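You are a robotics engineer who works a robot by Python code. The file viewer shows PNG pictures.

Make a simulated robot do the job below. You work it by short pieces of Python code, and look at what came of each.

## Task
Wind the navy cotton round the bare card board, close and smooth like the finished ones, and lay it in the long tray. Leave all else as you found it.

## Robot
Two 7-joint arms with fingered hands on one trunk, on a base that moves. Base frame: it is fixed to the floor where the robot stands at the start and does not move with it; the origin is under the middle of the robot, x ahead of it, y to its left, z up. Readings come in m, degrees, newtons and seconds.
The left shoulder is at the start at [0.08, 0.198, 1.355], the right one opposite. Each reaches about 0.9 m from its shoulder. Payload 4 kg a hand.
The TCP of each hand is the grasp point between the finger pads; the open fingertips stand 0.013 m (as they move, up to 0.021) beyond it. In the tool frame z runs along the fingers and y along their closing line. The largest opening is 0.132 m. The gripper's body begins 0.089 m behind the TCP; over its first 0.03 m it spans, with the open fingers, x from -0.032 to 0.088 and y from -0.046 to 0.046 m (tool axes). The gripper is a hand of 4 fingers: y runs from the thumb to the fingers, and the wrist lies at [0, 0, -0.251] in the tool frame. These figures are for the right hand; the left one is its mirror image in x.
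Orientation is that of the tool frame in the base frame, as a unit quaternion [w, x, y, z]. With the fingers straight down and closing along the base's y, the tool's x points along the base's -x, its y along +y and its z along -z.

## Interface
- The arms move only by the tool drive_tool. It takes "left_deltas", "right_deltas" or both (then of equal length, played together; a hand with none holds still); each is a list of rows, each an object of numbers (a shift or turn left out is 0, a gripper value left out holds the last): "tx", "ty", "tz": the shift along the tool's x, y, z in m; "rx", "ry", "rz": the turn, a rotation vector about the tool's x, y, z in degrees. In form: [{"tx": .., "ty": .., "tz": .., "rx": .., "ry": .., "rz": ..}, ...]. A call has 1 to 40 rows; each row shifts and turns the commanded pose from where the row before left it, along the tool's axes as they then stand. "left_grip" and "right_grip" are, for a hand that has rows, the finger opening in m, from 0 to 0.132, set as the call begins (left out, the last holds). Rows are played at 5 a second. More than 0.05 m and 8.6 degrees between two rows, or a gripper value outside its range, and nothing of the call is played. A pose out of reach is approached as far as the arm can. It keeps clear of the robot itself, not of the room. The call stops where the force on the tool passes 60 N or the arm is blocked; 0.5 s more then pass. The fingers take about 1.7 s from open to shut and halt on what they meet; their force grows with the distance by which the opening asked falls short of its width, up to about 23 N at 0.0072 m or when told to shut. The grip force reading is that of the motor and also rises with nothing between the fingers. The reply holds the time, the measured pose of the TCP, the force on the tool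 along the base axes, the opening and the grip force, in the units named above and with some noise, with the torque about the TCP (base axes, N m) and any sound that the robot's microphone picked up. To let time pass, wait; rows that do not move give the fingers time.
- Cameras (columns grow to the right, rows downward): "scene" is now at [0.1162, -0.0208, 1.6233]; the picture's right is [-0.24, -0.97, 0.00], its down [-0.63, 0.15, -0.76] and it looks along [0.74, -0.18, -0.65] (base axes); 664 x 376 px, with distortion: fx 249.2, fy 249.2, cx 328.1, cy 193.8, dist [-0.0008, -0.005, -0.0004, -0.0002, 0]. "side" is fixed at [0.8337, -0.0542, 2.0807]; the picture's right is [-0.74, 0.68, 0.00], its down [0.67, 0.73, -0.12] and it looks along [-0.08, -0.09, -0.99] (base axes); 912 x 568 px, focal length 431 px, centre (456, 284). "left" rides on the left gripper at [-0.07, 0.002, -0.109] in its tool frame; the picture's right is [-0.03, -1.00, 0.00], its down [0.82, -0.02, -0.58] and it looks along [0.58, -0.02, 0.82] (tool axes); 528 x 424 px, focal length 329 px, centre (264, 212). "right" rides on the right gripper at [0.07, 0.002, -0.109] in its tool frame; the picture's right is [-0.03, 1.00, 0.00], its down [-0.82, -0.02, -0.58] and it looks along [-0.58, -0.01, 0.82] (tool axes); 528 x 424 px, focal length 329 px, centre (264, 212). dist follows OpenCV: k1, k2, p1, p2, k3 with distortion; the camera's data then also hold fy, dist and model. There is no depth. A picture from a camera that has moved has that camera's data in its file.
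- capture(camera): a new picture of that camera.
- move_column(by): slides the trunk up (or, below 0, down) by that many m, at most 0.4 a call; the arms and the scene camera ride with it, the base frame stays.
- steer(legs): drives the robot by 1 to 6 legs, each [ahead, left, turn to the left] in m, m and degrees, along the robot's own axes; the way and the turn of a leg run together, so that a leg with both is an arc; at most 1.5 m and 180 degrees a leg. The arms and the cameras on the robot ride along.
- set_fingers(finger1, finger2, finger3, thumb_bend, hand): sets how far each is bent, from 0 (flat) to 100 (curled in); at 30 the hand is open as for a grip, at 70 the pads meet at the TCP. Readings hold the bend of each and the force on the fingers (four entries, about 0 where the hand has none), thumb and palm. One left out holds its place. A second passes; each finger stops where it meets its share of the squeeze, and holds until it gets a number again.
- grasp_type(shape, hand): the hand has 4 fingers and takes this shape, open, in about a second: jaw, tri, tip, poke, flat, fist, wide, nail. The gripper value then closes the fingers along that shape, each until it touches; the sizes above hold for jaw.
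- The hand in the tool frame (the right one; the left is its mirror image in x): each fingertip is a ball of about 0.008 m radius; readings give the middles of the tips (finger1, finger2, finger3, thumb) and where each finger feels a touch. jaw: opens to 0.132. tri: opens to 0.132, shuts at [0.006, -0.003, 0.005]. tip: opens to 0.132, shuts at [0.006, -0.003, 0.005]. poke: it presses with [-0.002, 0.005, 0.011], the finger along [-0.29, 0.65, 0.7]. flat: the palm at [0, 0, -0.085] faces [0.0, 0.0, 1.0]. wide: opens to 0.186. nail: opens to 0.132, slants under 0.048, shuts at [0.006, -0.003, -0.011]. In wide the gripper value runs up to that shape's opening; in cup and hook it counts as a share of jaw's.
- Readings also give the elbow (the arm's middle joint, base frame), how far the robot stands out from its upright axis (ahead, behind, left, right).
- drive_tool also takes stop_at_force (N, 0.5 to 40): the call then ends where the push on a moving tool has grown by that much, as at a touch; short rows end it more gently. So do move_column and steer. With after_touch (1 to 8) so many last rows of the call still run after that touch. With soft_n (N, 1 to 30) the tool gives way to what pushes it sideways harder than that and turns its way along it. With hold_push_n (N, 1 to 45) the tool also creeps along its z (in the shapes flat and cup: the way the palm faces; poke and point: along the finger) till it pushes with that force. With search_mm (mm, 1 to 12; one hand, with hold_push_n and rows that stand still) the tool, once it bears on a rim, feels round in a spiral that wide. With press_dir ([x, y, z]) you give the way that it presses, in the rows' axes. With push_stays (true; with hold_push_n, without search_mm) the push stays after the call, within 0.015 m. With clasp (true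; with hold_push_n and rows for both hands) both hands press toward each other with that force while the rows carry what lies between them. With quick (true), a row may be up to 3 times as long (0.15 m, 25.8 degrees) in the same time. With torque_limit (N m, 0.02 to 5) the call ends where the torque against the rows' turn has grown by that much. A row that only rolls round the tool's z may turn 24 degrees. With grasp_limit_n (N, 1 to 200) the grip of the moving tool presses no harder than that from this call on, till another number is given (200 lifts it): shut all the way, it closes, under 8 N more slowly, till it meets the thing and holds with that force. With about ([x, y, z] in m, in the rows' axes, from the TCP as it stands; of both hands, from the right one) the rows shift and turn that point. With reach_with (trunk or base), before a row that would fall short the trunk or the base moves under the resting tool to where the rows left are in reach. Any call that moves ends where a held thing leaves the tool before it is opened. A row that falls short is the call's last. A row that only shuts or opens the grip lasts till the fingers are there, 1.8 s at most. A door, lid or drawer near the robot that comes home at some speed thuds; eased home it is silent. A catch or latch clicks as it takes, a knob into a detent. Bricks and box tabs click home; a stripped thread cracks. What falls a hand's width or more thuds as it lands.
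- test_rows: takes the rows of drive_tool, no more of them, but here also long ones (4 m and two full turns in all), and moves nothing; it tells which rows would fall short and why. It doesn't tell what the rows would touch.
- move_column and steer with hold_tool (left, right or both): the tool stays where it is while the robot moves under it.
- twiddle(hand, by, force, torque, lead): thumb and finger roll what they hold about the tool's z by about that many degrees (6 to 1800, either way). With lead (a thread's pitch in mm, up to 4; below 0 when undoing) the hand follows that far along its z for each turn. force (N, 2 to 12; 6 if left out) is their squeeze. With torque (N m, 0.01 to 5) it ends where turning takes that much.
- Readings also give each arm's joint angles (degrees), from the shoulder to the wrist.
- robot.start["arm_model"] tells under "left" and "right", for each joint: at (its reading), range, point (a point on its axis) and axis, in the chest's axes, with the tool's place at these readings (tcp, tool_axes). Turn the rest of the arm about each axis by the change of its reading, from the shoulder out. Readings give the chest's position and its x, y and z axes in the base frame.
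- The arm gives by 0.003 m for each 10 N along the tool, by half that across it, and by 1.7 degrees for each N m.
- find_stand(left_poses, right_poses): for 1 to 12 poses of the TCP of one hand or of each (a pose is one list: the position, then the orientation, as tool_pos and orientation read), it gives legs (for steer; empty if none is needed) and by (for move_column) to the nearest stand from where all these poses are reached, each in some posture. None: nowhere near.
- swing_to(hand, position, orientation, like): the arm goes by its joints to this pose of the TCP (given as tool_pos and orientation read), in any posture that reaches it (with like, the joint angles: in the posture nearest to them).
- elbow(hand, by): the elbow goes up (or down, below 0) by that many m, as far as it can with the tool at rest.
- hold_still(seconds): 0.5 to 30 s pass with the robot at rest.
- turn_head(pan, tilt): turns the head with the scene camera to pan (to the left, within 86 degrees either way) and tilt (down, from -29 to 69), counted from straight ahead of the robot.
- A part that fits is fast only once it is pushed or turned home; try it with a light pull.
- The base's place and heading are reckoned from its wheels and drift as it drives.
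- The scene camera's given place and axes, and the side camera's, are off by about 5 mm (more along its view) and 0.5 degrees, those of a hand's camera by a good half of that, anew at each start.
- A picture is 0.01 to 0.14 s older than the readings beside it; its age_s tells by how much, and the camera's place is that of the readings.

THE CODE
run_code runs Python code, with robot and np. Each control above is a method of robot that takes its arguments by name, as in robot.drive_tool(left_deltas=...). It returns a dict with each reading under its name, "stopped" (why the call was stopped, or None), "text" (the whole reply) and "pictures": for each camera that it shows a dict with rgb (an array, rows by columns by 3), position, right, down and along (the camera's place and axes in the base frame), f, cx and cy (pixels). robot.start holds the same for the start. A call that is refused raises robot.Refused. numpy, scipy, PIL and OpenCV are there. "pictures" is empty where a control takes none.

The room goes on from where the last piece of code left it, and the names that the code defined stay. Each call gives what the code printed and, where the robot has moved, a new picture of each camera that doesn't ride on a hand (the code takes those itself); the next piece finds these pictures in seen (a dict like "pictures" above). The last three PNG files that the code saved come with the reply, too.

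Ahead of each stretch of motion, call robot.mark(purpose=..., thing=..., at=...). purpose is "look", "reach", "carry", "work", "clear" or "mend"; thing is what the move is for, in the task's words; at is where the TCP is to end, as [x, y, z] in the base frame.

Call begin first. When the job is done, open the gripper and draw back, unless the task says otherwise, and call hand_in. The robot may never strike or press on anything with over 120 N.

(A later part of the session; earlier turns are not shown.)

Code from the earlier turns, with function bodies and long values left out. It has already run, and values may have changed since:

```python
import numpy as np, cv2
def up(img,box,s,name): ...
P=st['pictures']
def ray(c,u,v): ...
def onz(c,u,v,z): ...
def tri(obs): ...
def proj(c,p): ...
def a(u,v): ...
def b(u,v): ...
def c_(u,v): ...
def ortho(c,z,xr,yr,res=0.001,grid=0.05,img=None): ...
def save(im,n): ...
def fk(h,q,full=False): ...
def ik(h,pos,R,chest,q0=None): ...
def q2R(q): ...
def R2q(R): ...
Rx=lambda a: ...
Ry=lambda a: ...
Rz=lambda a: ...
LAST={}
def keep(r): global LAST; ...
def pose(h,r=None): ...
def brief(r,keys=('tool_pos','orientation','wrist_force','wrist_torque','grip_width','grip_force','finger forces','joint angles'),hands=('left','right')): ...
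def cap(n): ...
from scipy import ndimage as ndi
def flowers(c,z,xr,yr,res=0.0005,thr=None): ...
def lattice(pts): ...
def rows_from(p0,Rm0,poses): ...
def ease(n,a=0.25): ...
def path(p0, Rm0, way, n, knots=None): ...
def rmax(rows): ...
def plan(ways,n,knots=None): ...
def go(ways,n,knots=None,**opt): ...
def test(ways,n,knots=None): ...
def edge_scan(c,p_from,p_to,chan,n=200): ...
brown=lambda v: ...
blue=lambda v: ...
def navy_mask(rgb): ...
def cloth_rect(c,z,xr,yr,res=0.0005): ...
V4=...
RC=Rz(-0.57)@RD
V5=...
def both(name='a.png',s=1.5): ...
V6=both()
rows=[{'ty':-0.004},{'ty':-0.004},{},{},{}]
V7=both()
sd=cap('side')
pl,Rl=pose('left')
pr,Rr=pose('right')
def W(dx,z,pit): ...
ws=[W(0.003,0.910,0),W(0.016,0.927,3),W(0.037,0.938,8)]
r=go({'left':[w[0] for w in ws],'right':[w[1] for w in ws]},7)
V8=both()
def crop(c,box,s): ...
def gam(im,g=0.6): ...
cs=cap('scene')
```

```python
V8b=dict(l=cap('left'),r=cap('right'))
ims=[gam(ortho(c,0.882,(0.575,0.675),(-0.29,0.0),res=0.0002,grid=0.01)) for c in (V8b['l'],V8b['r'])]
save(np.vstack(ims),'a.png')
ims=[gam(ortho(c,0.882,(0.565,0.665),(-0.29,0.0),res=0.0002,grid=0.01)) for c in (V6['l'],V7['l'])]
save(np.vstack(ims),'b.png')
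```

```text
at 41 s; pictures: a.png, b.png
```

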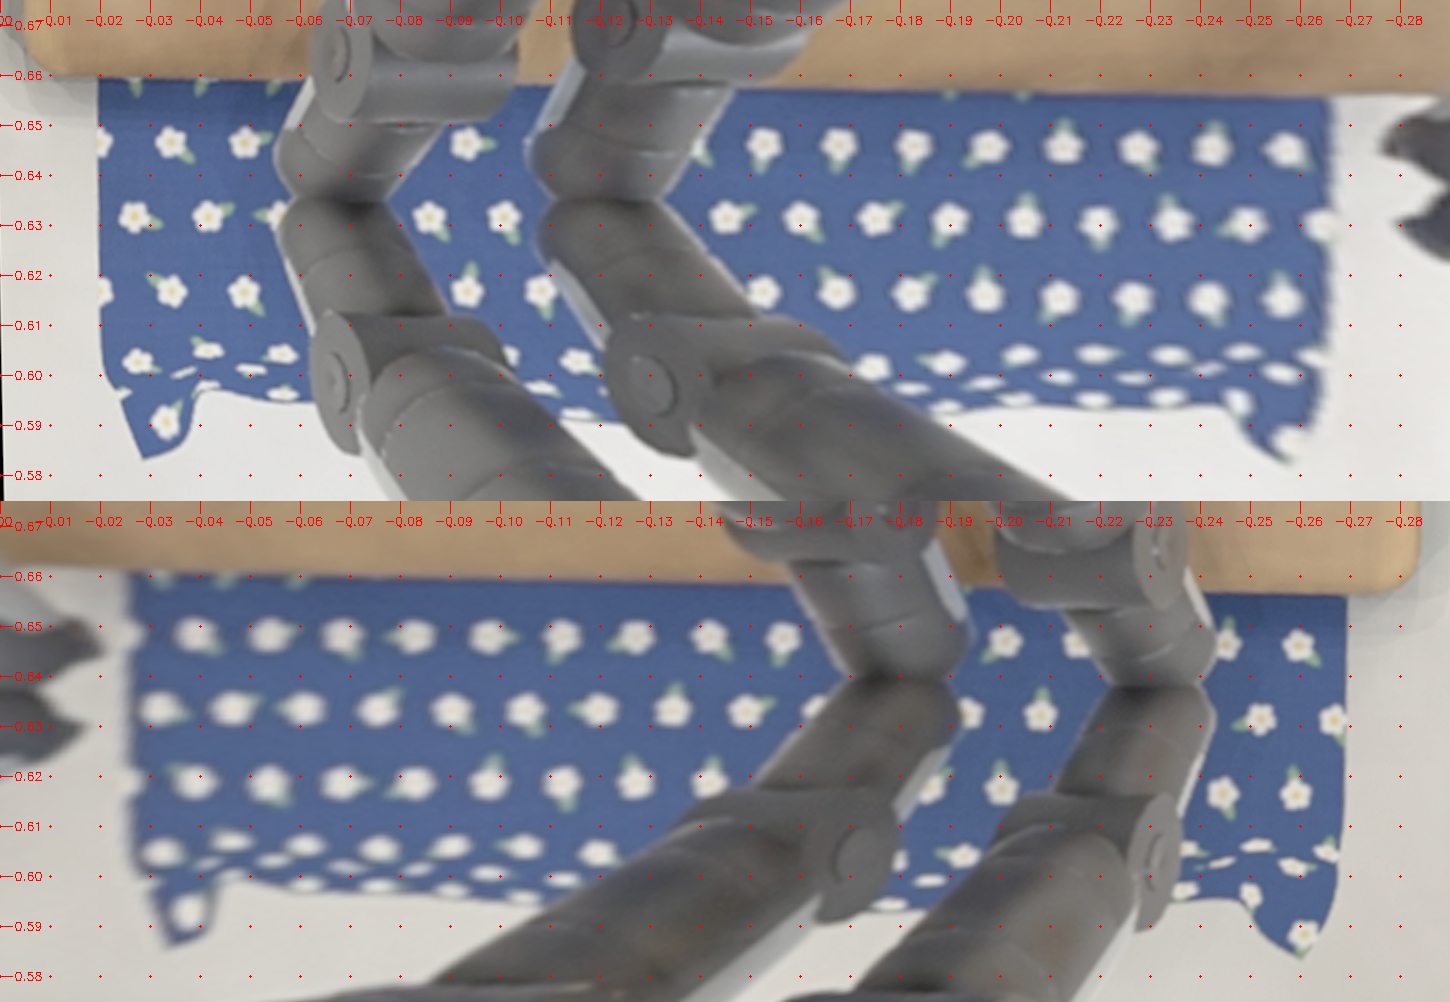

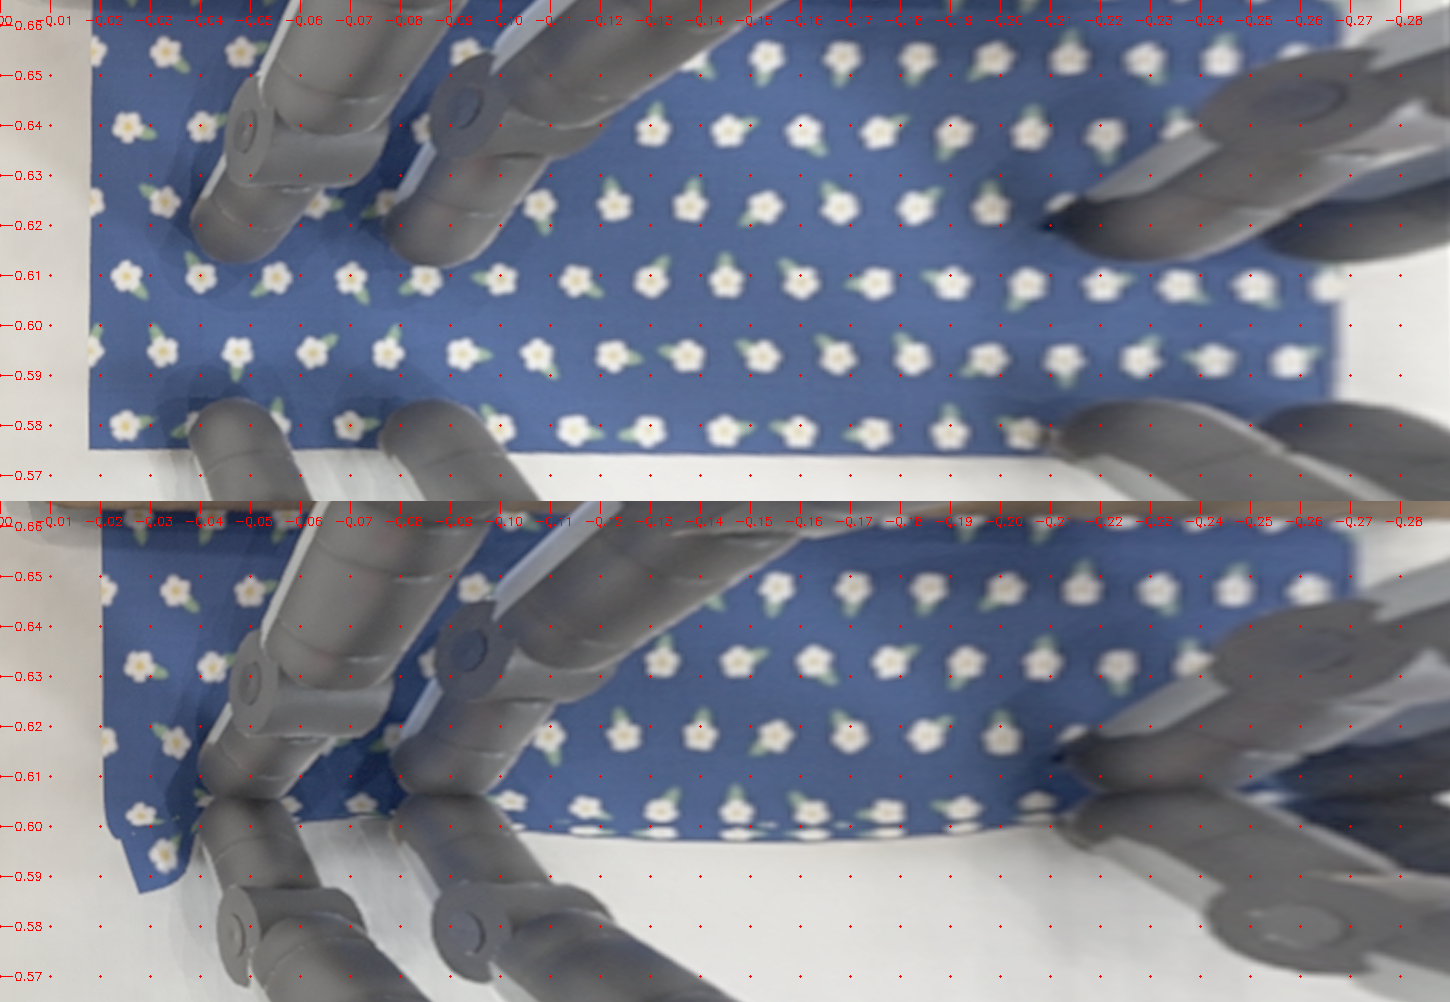

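```python
r0=P['right']
save(np.vstack([crop(r0,(100,200,430,320),4),crop(V4['r'],(0,0,330,120),4)]),'a.png')
# table front edge from hand cameras
for n,c,y in (('V5l',V5['l'],-0.02),('V5r',V5['r'],-0.27),('V6l',V6['l'],-0.02),('V6r',V6['r'],-0.27),('V4r',V4['r'],-0.27),('V4r',V4['r'],-0.2),('V8l',V8['l'],-0.04),('V8r',V8['r'],-0.26)):
    xs=np.linspace(0.505,0.55,181);uv=proj(c,np.c_[xs,np.full(181,y),np.full(181,0.881)]).astype(np.float32)
    v=cv2.remap(c['rgb'].astype(np.float32),uv[:,0][None],uv[:,1][None],cv2.INTER_LINEAR)[0]
    g=np.linalg.norm(np.gradient(ndi.gaussian_filter1d(v,2,axis=0),axis=0),axis=1);print(n,y,xs[np.argmax(g)],g.max())
col=r0['rgb'][205:275,250:290].mean(1);print(np.c_[np.arange(205,275),col].astype(int)[::1].tolist())
def pitchR(p): return Ry(p)@RC
for bx in (0.0,0.05,0.10,0.198):
    print('base',bx)
    q=None
    for nm,pos,p in (('drag0',[0.626,-0.061,0.895],0),('drag1',[0.527,-0.061,0.895],0),('B',[0.50,-0.061,0.86],-75),('B2',[0.565,-0.061,0.87],-75),('C',[0.48,-0.061,0.88],-70),('D',[0.635,-0.061,0.92],10)):
        q,e,ea=ik('left',np.array(pos),pitchR(p),np.array([bx,-0.146,1.358]),q if q is not None else np.array(LAST['left_joint angles']))
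        print('  ',nm,np.round(q),round(e,1),round(ea,1))
```

```text
V5l -0.02 0.52425 38.40584
V5r -0.27 0.52475 25.047245
V6l -0.02 0.52575 42.91082
V6r -0.27 0.52525 44.92856
V4r -0.27 0.517 6.9247026
V4r -0.2 0.518 9.890808
V8l -0.04 0.525 42.962307
V8r -0.26 0.52475 43.788788
[[205, 148, 124, 94], [206, 148, 123, 94], [207, 147, 122, 93], [208, 146, 121, 92], [209, 145, 120, 92], [210, 144, 119, 91], [211, 143, 119, 90], [212, 143, 118, 90], [213, 142, 118, 90], [214, 142, 118, 90], [215, 142, 118, 90], [216, 141, 117, 89], [217, 138, 114, 87], [218, 132, 109, 84], [219, 121, 100, 77], [220, 110, 93, 74], [221, 109, 95, 81], [222, 121, 111, 101], [223, 133, 124, 116], [224, 141, 133, 125], [225, 147, 139, 130], [226, 150, 142, 133], [227, 153, 145, 136], [228, 155, 147, 138], [229, 157, 149, 139], [230, 158, 149, 140], [231, 157, 148, 139], [232, 156, 148, 138], [233, 157, 148, 139], [234, 158, 149, 140], [235, 154, 147, 138], [236, 138, 133, 126], [237, 118, 113, 107], [238, 111, 106, 100], [239, 120, 115, 107], [240, 131, 125, 115], [241, 141, 133, 122], [242, 149, 141, 129], [243, 153, 145, 132], [244, 153, 144, 132], [245, 152, 143, 130], [246, 154, 144, 131], [247, 167, 157, 145], [248, 188, 180, 167], [249, 198, 190, 177], [250, 199, 191, 179], [251, 199, 191, 179], [252, 199, 191, 179], [253, 199, 192, 179], [254, 200, 192, 180], [255, 201, 193, 181], [256, 201, 194, 182], [257, 201, 195, 182], [258, 202, 195, 182], [259, 202, 195, 183], [260, 203, 196, 185], [261, 212, 206, 196], [262, 230, 226, 217], [263, 241, 238, 230], [264, 241, 239, 231], [265, 237, 235, 227], [266, 235, 232, 224], [267, 236, 232, 224], [268, 236, 233, 225], [269, 237, 234, 226], [270, 238, 234, 226], [271, 239, 236, 227], [272, 239, 236, 228], [273, 240, 237, 229], [274, 240, 237, 229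]]
base 0.0
   drag0 [-12.  32.  26.  37. 141. 116. -28.] 0.0 0.0
   drag1 [-14.   3.  45.  56. 132. 132. -35.] 0.0 0.0
   B [-32. -26.  13.  88.  86.  36.  83.] 0.0 0.0
   B2 [-25. -19.  16.  81.  94.  28.  76.] 0.0 0.0
   C [-34. -35.  22.  94. 102.  41.  65.] 0.0 0.0
   D [-11.  58.   6.  22. 142. 117. -29.] 0.0 0.0
base 0.05
   drag0 [-13.  16.  38.  47. 136. 125. -32.] 0.0 0.0
   drag1 [-16. -10.  52.  65. 129. 136. -36.] 0.0 0.0
   B [-41. -35.  18.  90.  81.  46.  86.] 0.0 0.0
   B2 [-30. -29.  21.  84.  89.  34.  81.] 0.0 0.0
   C [-44. -43.  25.  95.  93.  51.  72.] 0.0 0.0
   D [-12.  30.  37.  27. 135. 131. -36.] 0.0 0.0
base 0.1
   drag0 [-14.   3.  46.  56. 132. 132. -35.] 0.0 0.0
   drag1 [-18. -21.  55.  74. 127. 139. -36.] 0.0 0.0
   B [-55. -42.  22.  90.  77.  62.  87.] 0.0 0.0
   B2 [-38. -37.  25.  87.  83.  43.  85.] 0.0 0.0
   C [-60. -50.  28.  96.  86.  67.  76.] 0.0 0.0
   D [-13.  13.  54.  31. 130. 138. -40.] 0.0 0.0
base 0.198
   drag0 [-18. -20.  54.  75. 126. 140. -37.] 0.0 0.0
   drag1 [-24. -39.  55.  94. 125. 142. -32.] 0.0 0.0
   B [-100.  -47.   25.   89.   70.  114.   76.] 0.0 0.0
   B2 [-68. -47.  25.  92.  76.  76.  84.] 0.0 0.0
   C [-106.  -54.   33.   94.   72.  122.   69.] 0.8 0.1
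   D [-16. -16.  72.  48. 122. 149. -45.] 0.0 0.0
at 41 s; pictures: a.png
```

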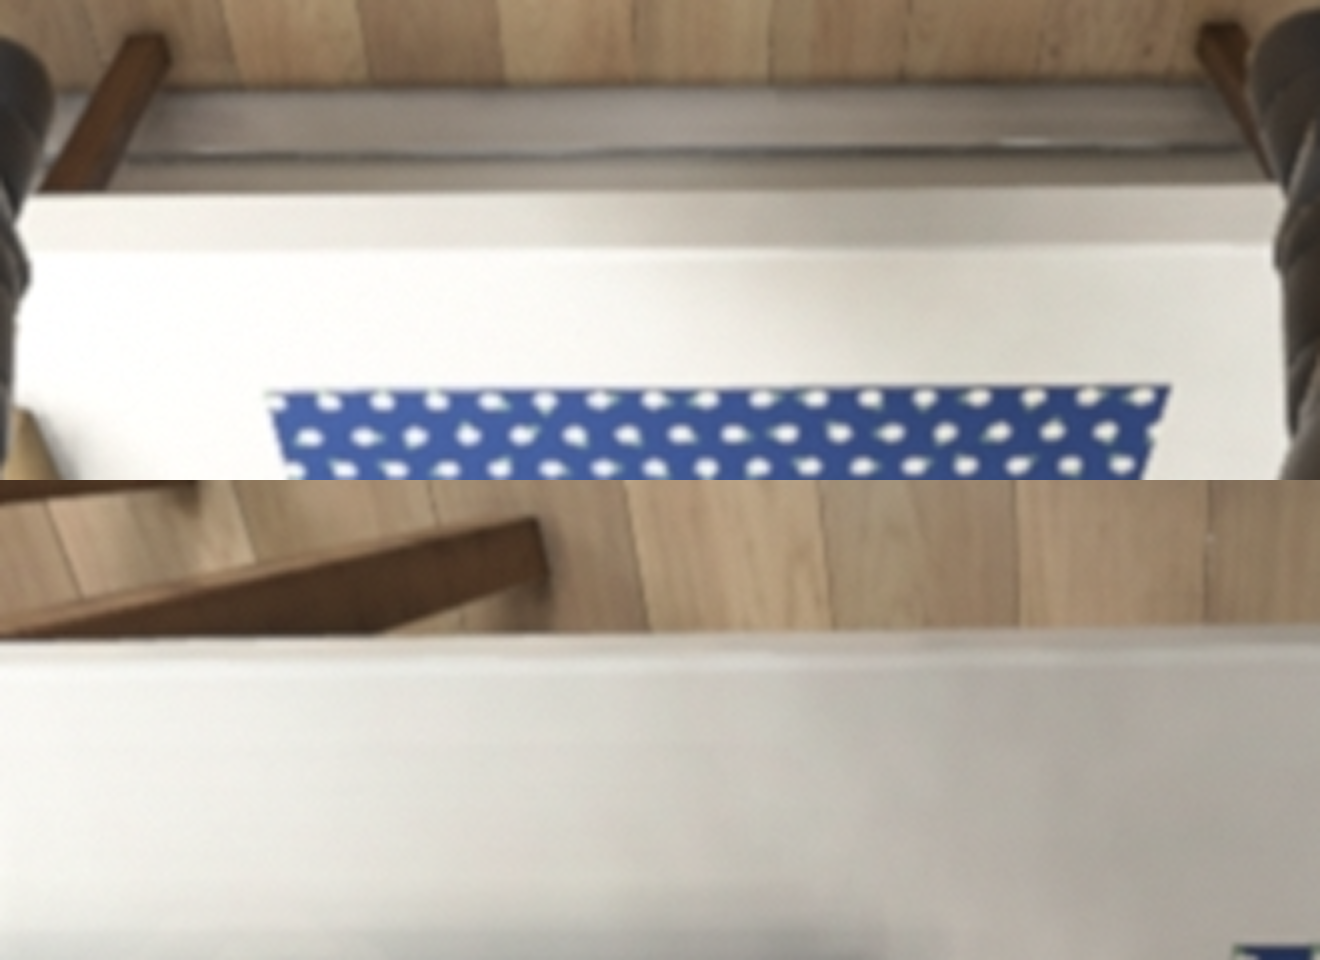

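```python
o,d=ray(r0,270,261.5);pt=o+d*(0.882-o[2])/d[2];o,d=ray(r0,270,246.8);pb=o+d*(pt[0]-o[0])/d[0];print('edge',pt,'bottom',pb)
robot.mark(purpose='mend',thing='navy cotton',at=[0.625,-0.061,0.897])
r=go({'left':[(np.array([0.628,-0.0605,0.917]),pitchR(2)),(np.array([0.6255,-0.0605,0.9005]),RC)],'right':[(np.array([0.626,-0.2295,0.917]),pitchR(2)),(np.array([0.6235,-0.2295,0.9005]),RC)]},6);brief(r)
robot.mark(purpose='work',thing='navy cotton',at=[0.5245,-0.060,0.896])
kw={}
for h,xe in (('left',0.5255),('right',0.524)):
    p0,Rm0=pose(h);D=p0[0]-xe
    poses=[(p0,Rm0)]*6+[(p0+np.array([-D,D*0.01,0])*s,Rm0) for s in ease(12)]
    kw[h+'_deltas']=rows_from(p0,Rm0,poses)
r=keep(robot.drive_tool(**kw,hold_push_n=4));brief(r)
V9=both()
V9['s']=cap('scene');save(gam(crop(V9['s'],(270,200,390,300),9)),'b.png')
```

```text
edge [ 0.5177 -0.1543  0.882 ] bottom [ 0.5177 -0.154   0.8599]
t 42.5 stopped None base [0.1978, -0.1451, 0.0] chest [0.2022, -0.147, 1.3617] out [0.488, 0.275, 0.284, 0.294]
  left {'tool_pos': [0.6256, -0.0606, 0.9016], 'orientation': [-0.001, -0.703, 0.712, 0.003], 'wrist_force': [0.1, 0.1, 0.9], 'wrist_torque': [-0.04, 0.02, -0.01], 'grip_width': 0.0, 'grip_force': 11.6, 'finger forces': [0.0, 0.0, 0.0, 0.1, 0.0, 0.0], 'joint angles': [-18.1, -19.3, 52.0, 77.8, 123.1, 143.8, -39.5]}
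  right {'tool_pos': [0.6234, -0.2285, 0.9011], 'orientation': [-0.001, -0.705, 0.71, 0.002], 'wrist_force': [0.0, 0.3, 0.4], 'wrist_torque': [0.02, -0.02, -0.02], 'grip_width': 0.0, 'grip_force': 11.8, 'finger forces': [0.1, 0.0, 0.0, 0.0, 0.0, 0.0], 'joint angles': [-18.5, -29.2, 71.0, 62.7, 131.8, 131.9, -29.2]}
t 46.5 stopped None base [0.1978, -0.1451, 0.0] chest [0.2009, -0.1462, 1.3594] out [0.385, 0.275, 0.315, 0.329]
  left {'tool_pos': [0.5263, -0.059, 0.8953], 'orientation': [0.0, -0.703, 0.712, 0.001], 'wrist_force': [1.3, 0.2, 4.7], 'wrist_torque': [0.01, 0.0, 0.01], 'grip_width': 0.0, 'grip_force': 11.7, 'finger forces': [0.0, 0.1, 0.1, 0.1, 0.0, 0.0], 'joint angles': [-24.4, -37.9, 51.9, 96.7, 123.2, 143.7, -33.1]}
  right {'tool_pos': [0.525, -0.2271, 0.8961], 'orientation': [0.001, -0.704, 0.71, 0.0], 'wrist_force': [-0.1, 0.2, 3.8], 'wrist_torque': [-0.01, -0.05, 0.03], 'grip_width': 0.0, 'grip_force': 13.1, 'finger forces': [0.1, 0.0, 0.1, 0.0, 0.0, 0.0], 'joint angles': [-25.6, -50.0, 70.8, 83.2, 132.3, 131.0, -21.6]}
at 48 s; pictures: scene, side, a.png, b.png
```

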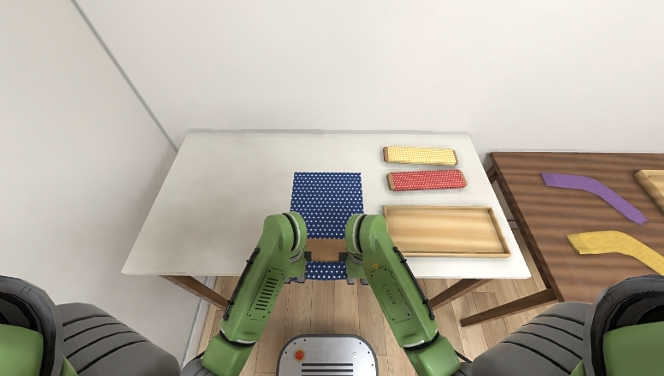

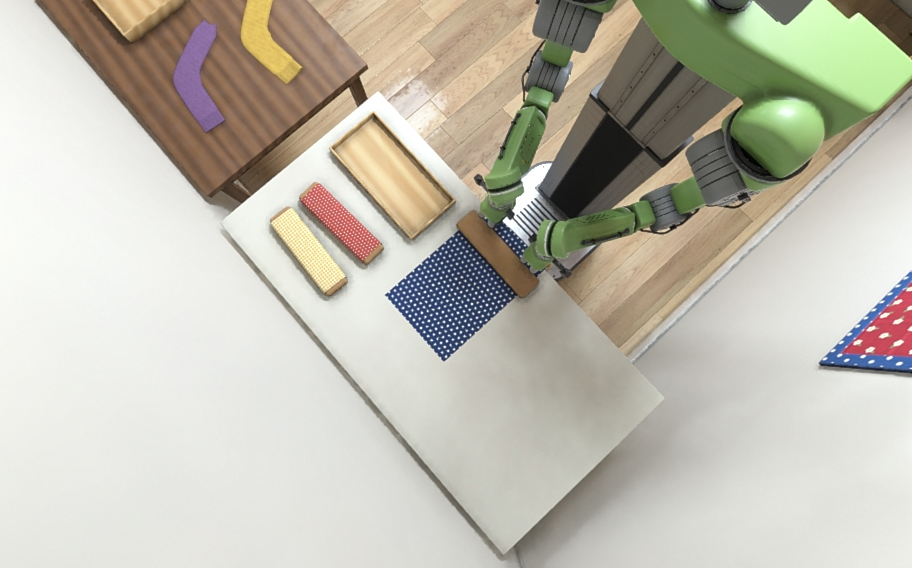

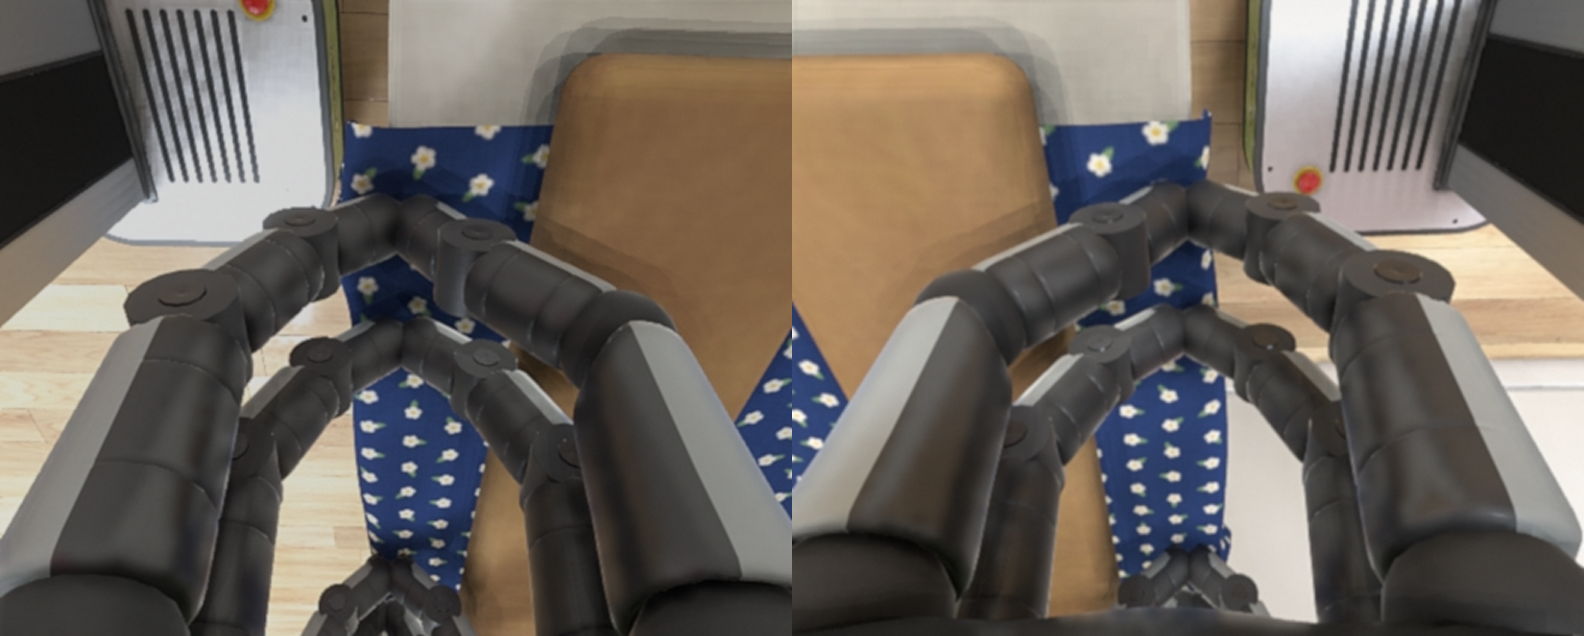

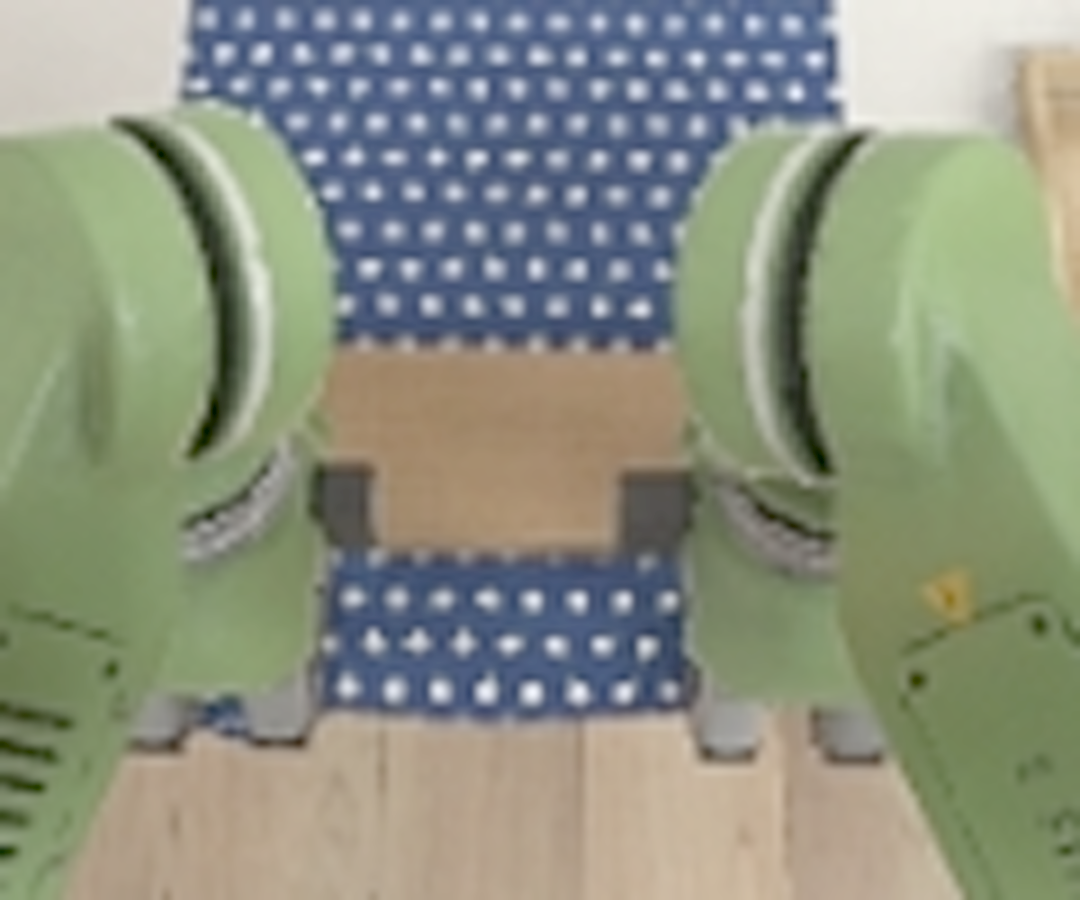

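```python
robot.mark(purpose='reach',thing='navy cotton',at=[0.49,-0.05,0.858])
pl,_=pose('left');pr,_=pose('right')
r=go({'left':[(pl+[0,0,0.016],RC)],'right':[(pr+[0,0,0.016],RC)]},2)
r=keep(robot.steer(legs=[[-0.145,0,0]]));brief(r)
cs=cap('scene');sd=cap('side');V10=dict(s=cs,d=sd)
save(np.hstack([ortho(c,0.883,(0.48,0.95),(-0.35,0.05),res=0.0006) for c in (cs,sd)]),'a.png')
save(gam(crop(cs,(280,180,380,250),12)),'b.png')
YC=-0.1435
w={'left':[(np.array([0.485,YC+0.094,0.858]),pitchR(-90))],'right':[(np.array([0.4835,YC-0.094,0.858]),pitchR(-90))]}
test(w,16)
```

```text
t 50.3 stopped None base [0.0537, -0.1472, 0.2] chest [0.0547, -0.1465, 1.3596] out [0.383, 0.275, 0.317, 0.329]
  left {'tool_pos': [0.3797, -0.0603, 0.9102], 'orientation': [0.002, -0.706, 0.708, 0.0], 'wrist_force': [-0.4, -0.4, 0.8], 'wrist_torque': [-0.01, 0.01, 0.02], 'grip_width': 0.0, 'grip_force': 11.8, 'finger forces': [0.0, 0.0, 0.0, 0.0, 0.1, 0.0], 'joint angles': [-24.5, -39.7, 55.5, 96.4, 120.4, 147.1, -35.4]}
  right {'tool_pos': [0.3779, -0.2282, 0.9097], 'orientation': [0.001, -0.704, 0.71, 0.0], 'wrist_force': [-1.0, 0.0, 0.1], 'wrist_torque': [0.04, 0.01, 0.0], 'grip_width': 0.0, 'grip_force': 12.2, 'finger forces': [0.0, 0.1, 0.1, 0.0, 0.0, 0.0], 'joint angles': [-25.4, -51.3, 73.6, 83.4, 130.4, 134.1, -23.7]}
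[(np.float64(0.009366952328178456), np.float64(7.129996470522381)), (np.float64(0.00936061906160206), np.float64(7.136398172767999))]
every row is in reach
left fingertips at the last pose, as now bent (base frame): [[0.493, -0.031, 0.852], [0.493, -0.067, 0.851], [0.492, -0.067, 0.862], [0.492, -0.031, 0.863]]
right fingertips at the last pose, as now bent (base frame): [[0.492, -0.255, 0.851], [0.492, -0.219, 0.852], [0.492, -0.219, 0.863], [0.491, -0.255, 0.862]]
at 53 s; pictures: scene, side, a.png, b.png
```

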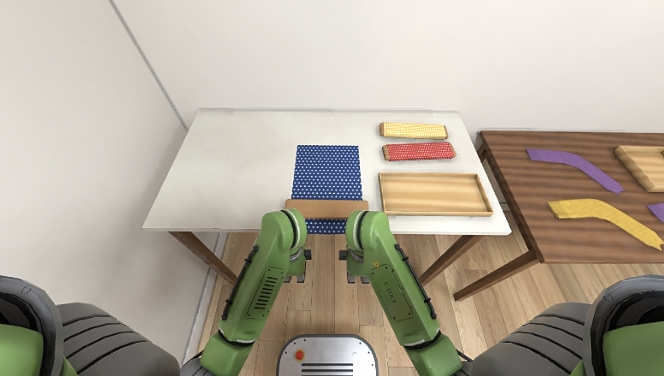

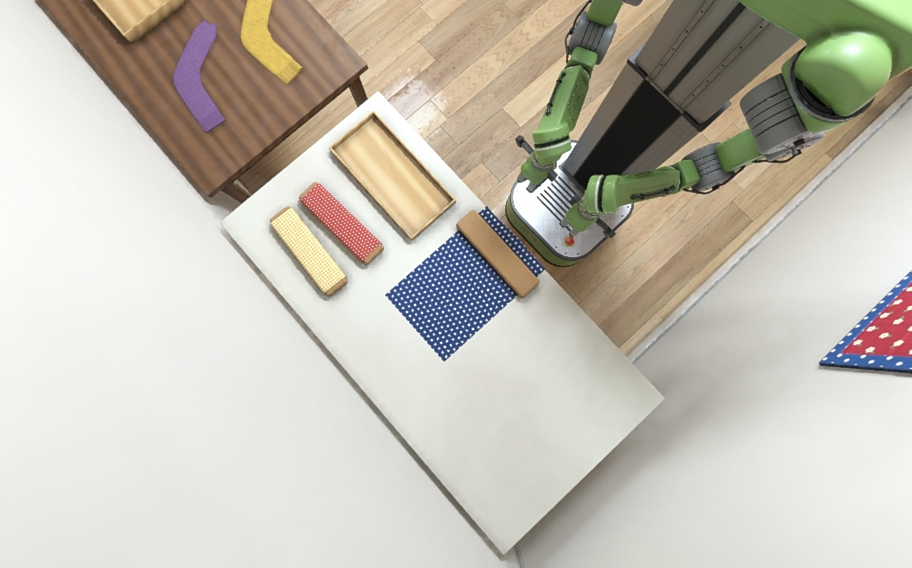

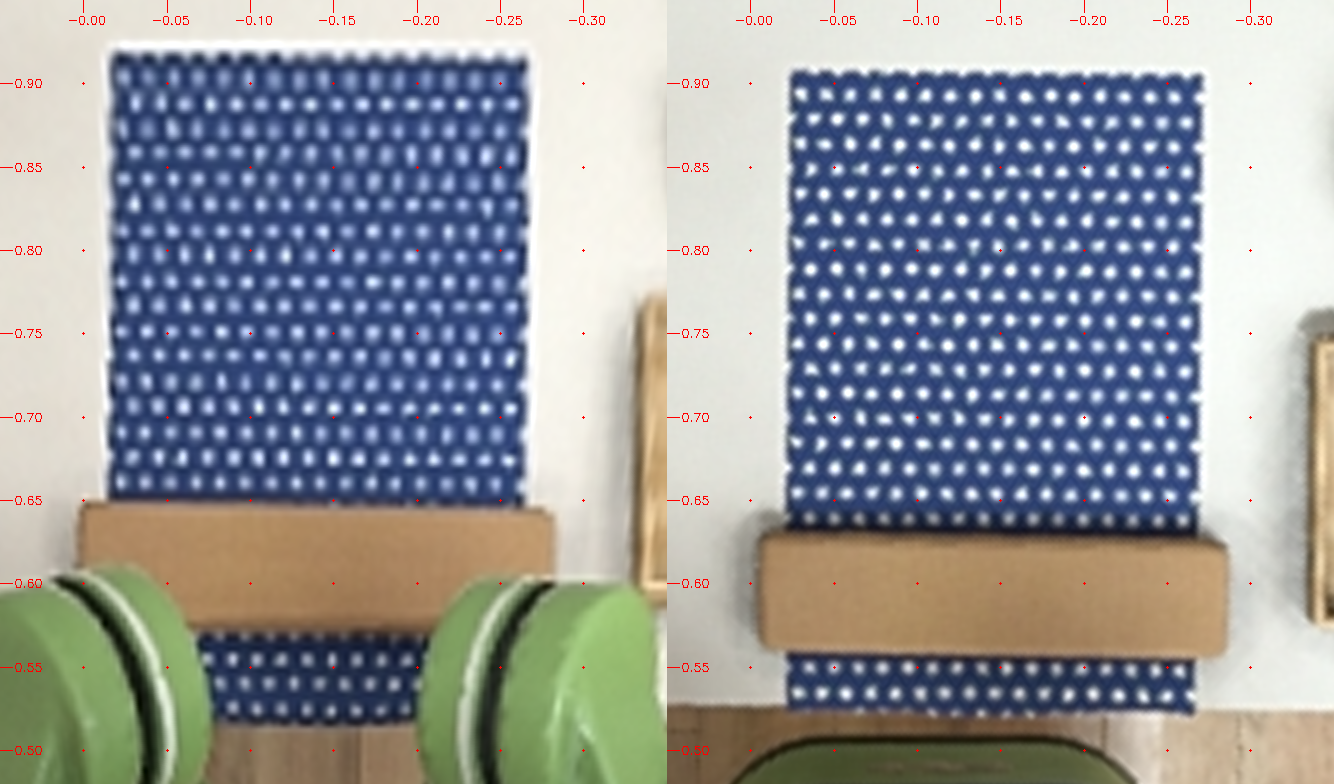

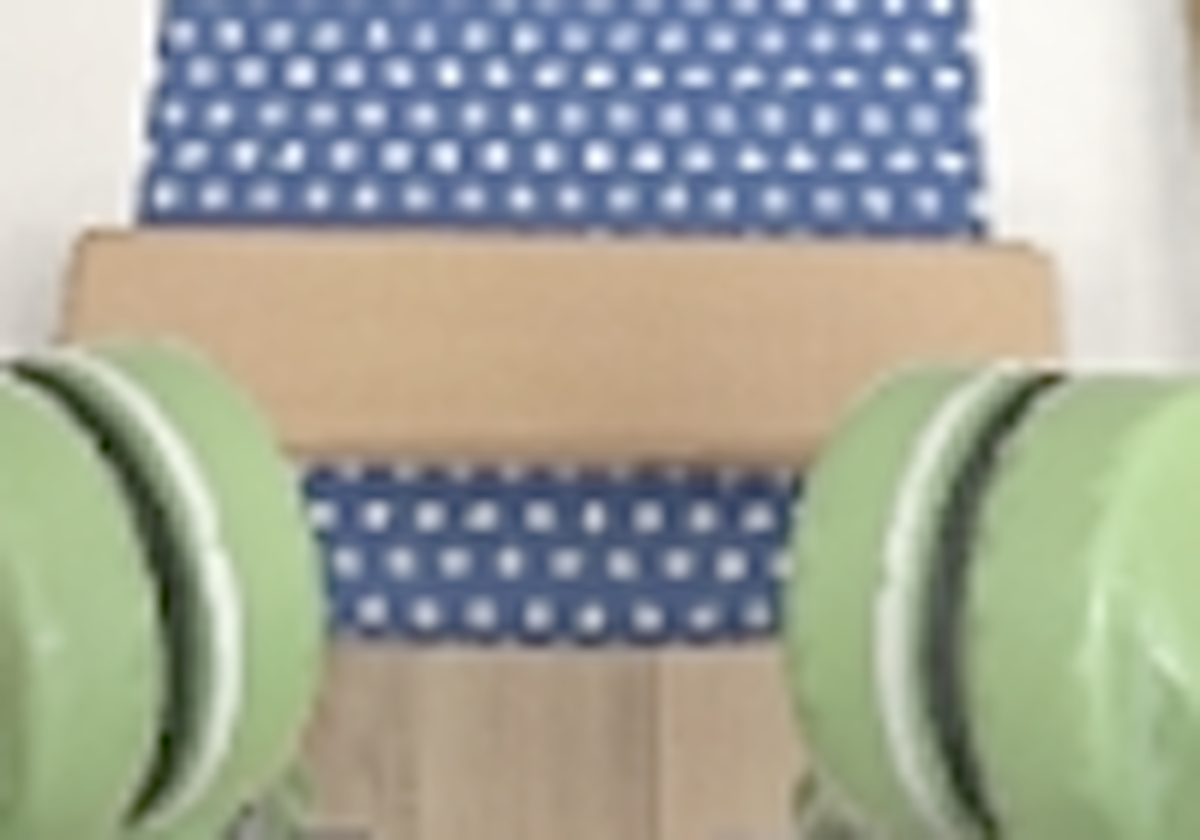

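```python
w={'left':[(np.array([0.470,YC+0.094,0.860]),pitchR(-90))],'right':[(np.array([0.4685,YC-0.094,0.860]),pitchR(-90))]}
r=go(w,16,left_grip=0.09,right_grip=0.09);brief(r);print(r['left_fingertips'],r['right_fingertips'],r['left_elbow'],r['right_elbow'])
V11=both()
```

```text
t 58.1 stopped None base [0.0539, -0.1472, 0.2] chest [0.0559, -0.1481, 1.3554] out [0.432, 0.275, 0.368, 0.367]
  left {'tool_pos': [0.4715, -0.0508, 0.8605], 'orientation': [0.501, -0.499, 0.504, -0.496], 'wrist_force': [0.4, 0.2, -0.1], 'wrist_torque': [0.01, -0.05, -0.02], 'grip_width': 0.0882, 'grip_force': 0.1, 'finger forces': [0.0, 0.1, 0.0, 0.0, 0.0, 0.1], 'joint angles': [-50.1, -25.6, -2.3, 89.1, 50.5, 65.0, 107.2]}
  right {'tool_pos': [0.4705, -0.2364, 0.8605], 'orientation': [0.503, -0.499, 0.502, -0.496], 'wrist_force': [-0.2, 0.4, -0.6], 'wrist_torque': [0.02, 0.01, 0.0], 'grip_width': 0.0892, 'grip_force': 0.1, 'finger forces': [0.1, 0.0, 0.0, 0.0, 0.0, 0.1], 'joint angles': [-52.5, -30.4, 8.9, 82.0, 50.6, 67.9, 107.5]}
[[-0.0176, 0.0522, 0.0067], [0.0185, 0.0531, 0.0058], [0.0183, -0.0537, 0.0055], [-0.0185, -0.0525, 0.0054]] [[0.0187, 0.0524, 0.0045], [-0.0187, 0.0535, 0.0044], [-0.0177, -0.053, 0.0052], [0.0185, -0.0529, 0.005]] [0.0552, 0.1387, 1.0399] [0.0696, -0.433, 1.0407]
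at 58 s; pictures: scene, side, a.png
```

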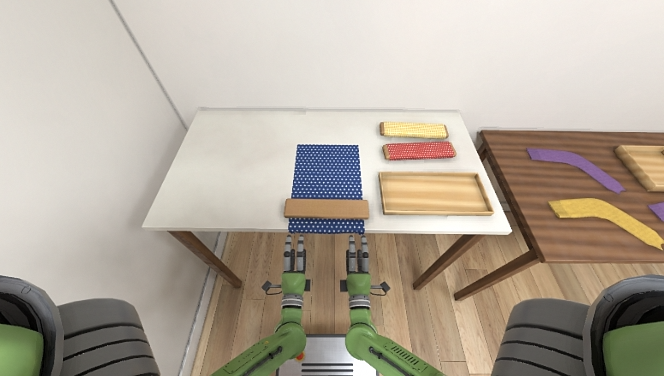

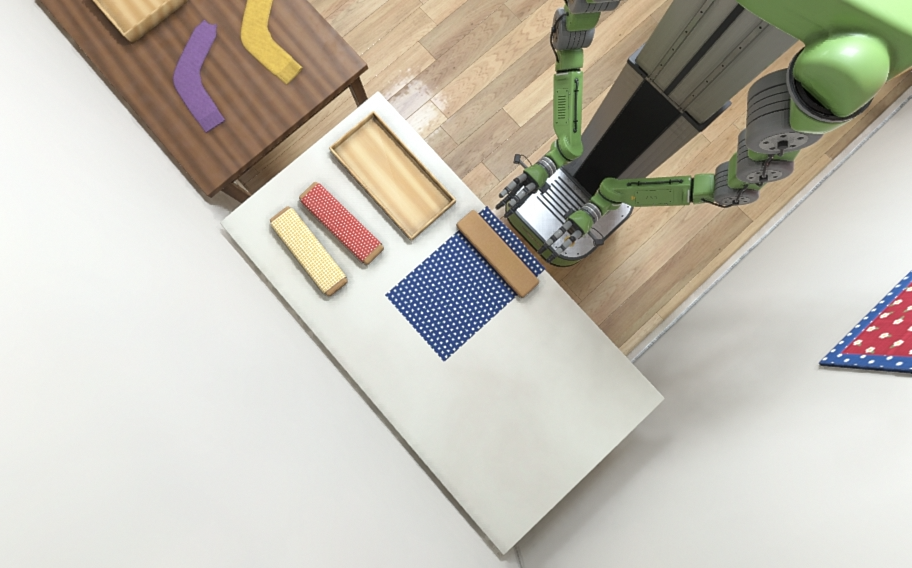

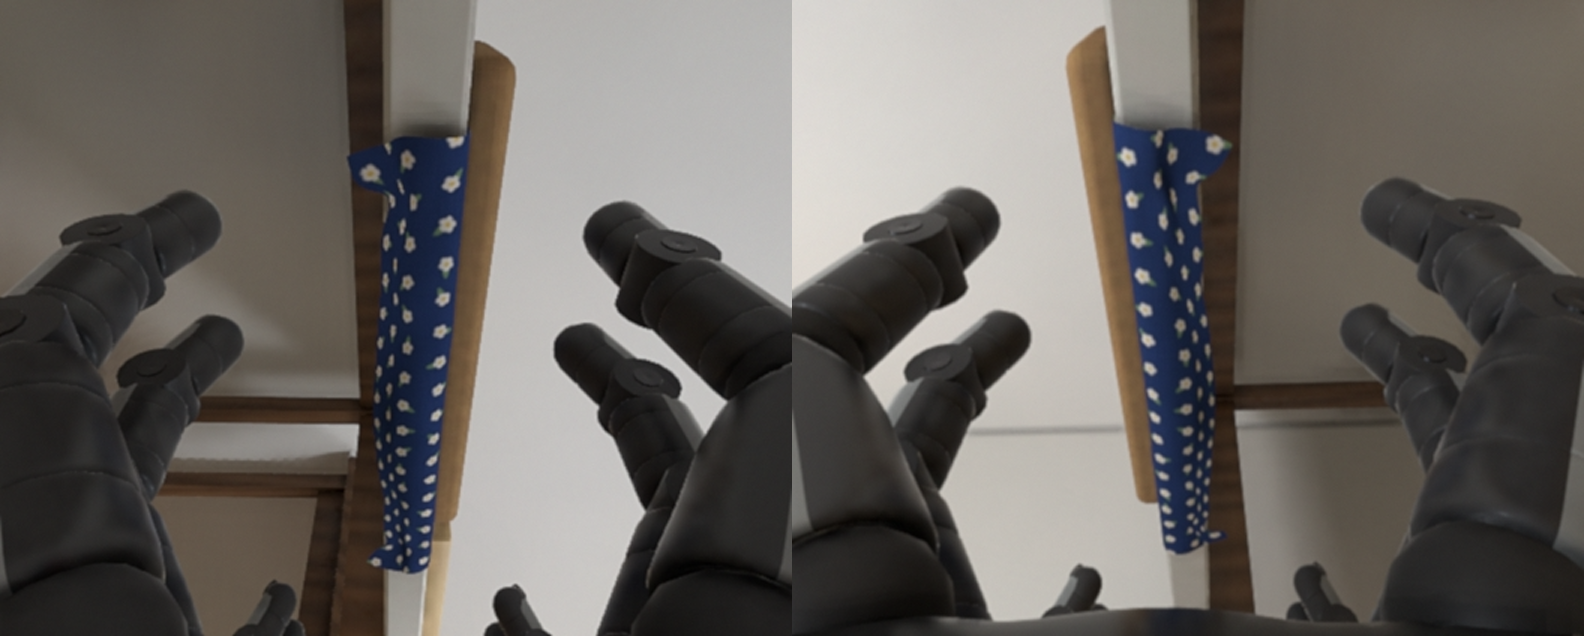

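```python
def rot(im,k): return np.ascontiguousarray(np.rot90(im,k))
V11=dict(l=cap('left'),r=cap('right'))
def avg(n,k=6):
    cs=[cap(n) for _ in range(k)];c=dict(cs[0]);c['rgb']=np.mean([x['rgb'] for x in cs],0).round().astype(np.uint8)
    for key in ('position','right','down','along'): c[key]=np.mean([x[key] for x in cs],0)
    return c
save(gam(np.vstack([rot(crop(V11['l'],(215,70,345,400),4),1),rot(crop(V11['r'],(185,60,315,390),4),-1)]),0.5),'a.png')
def front(c,x,yr,zr,res=0.0002):
    ys=np.arange(yr[1],yr[0],-res);zs=np.arange(zr[1],zr[0],-res);Y,Z=np.meshgrid(ys,zs)
    uv=proj(c,np.stack([np.full(Y.size,x),Y.ravel(),Z.ravel()],1)).astype(np.float32)
    im=np.ascontiguousarray(cv2.remap(c['rgb'],uv[:,0].reshape(Y.shape),uv[:,1].reshape(Y.shape),cv2.INTER_CUBIC))
    im=gam(im,0.55)
    for z in np.arange(np.ceil(zr[0]/0.01)*0.01,zr[1],0.01):
        r_=int(round((zr[1]-z)/res));cv2.putText(im,'%.2f'%z,(2,r_+4),0,0.4,(255,0,0),1)
        for y in np.arange(np.ceil(yr[0]/0.01)*0.01,yr[1],0.01): cv2.circle(im,(int(round((yr[1]-y)/res)),r_),1,(255,0,0),-1)
    for y in np.arange(np.ceil(yr[0]/0.02)*0.02,yr[1],0.02): cv2.putText(im,'%.2f'%y,(int(round((yr[1]-y)/res))-16,12),0,0.4,(255,0,0),1)
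    return im
save(np.vstack([front(V11[k],0.52,(-0.29,0.0),(0.83,0.915)) for k in 'lr']),'b.png')
```

```text
at 58 s; pictures: a.png, b.png
```

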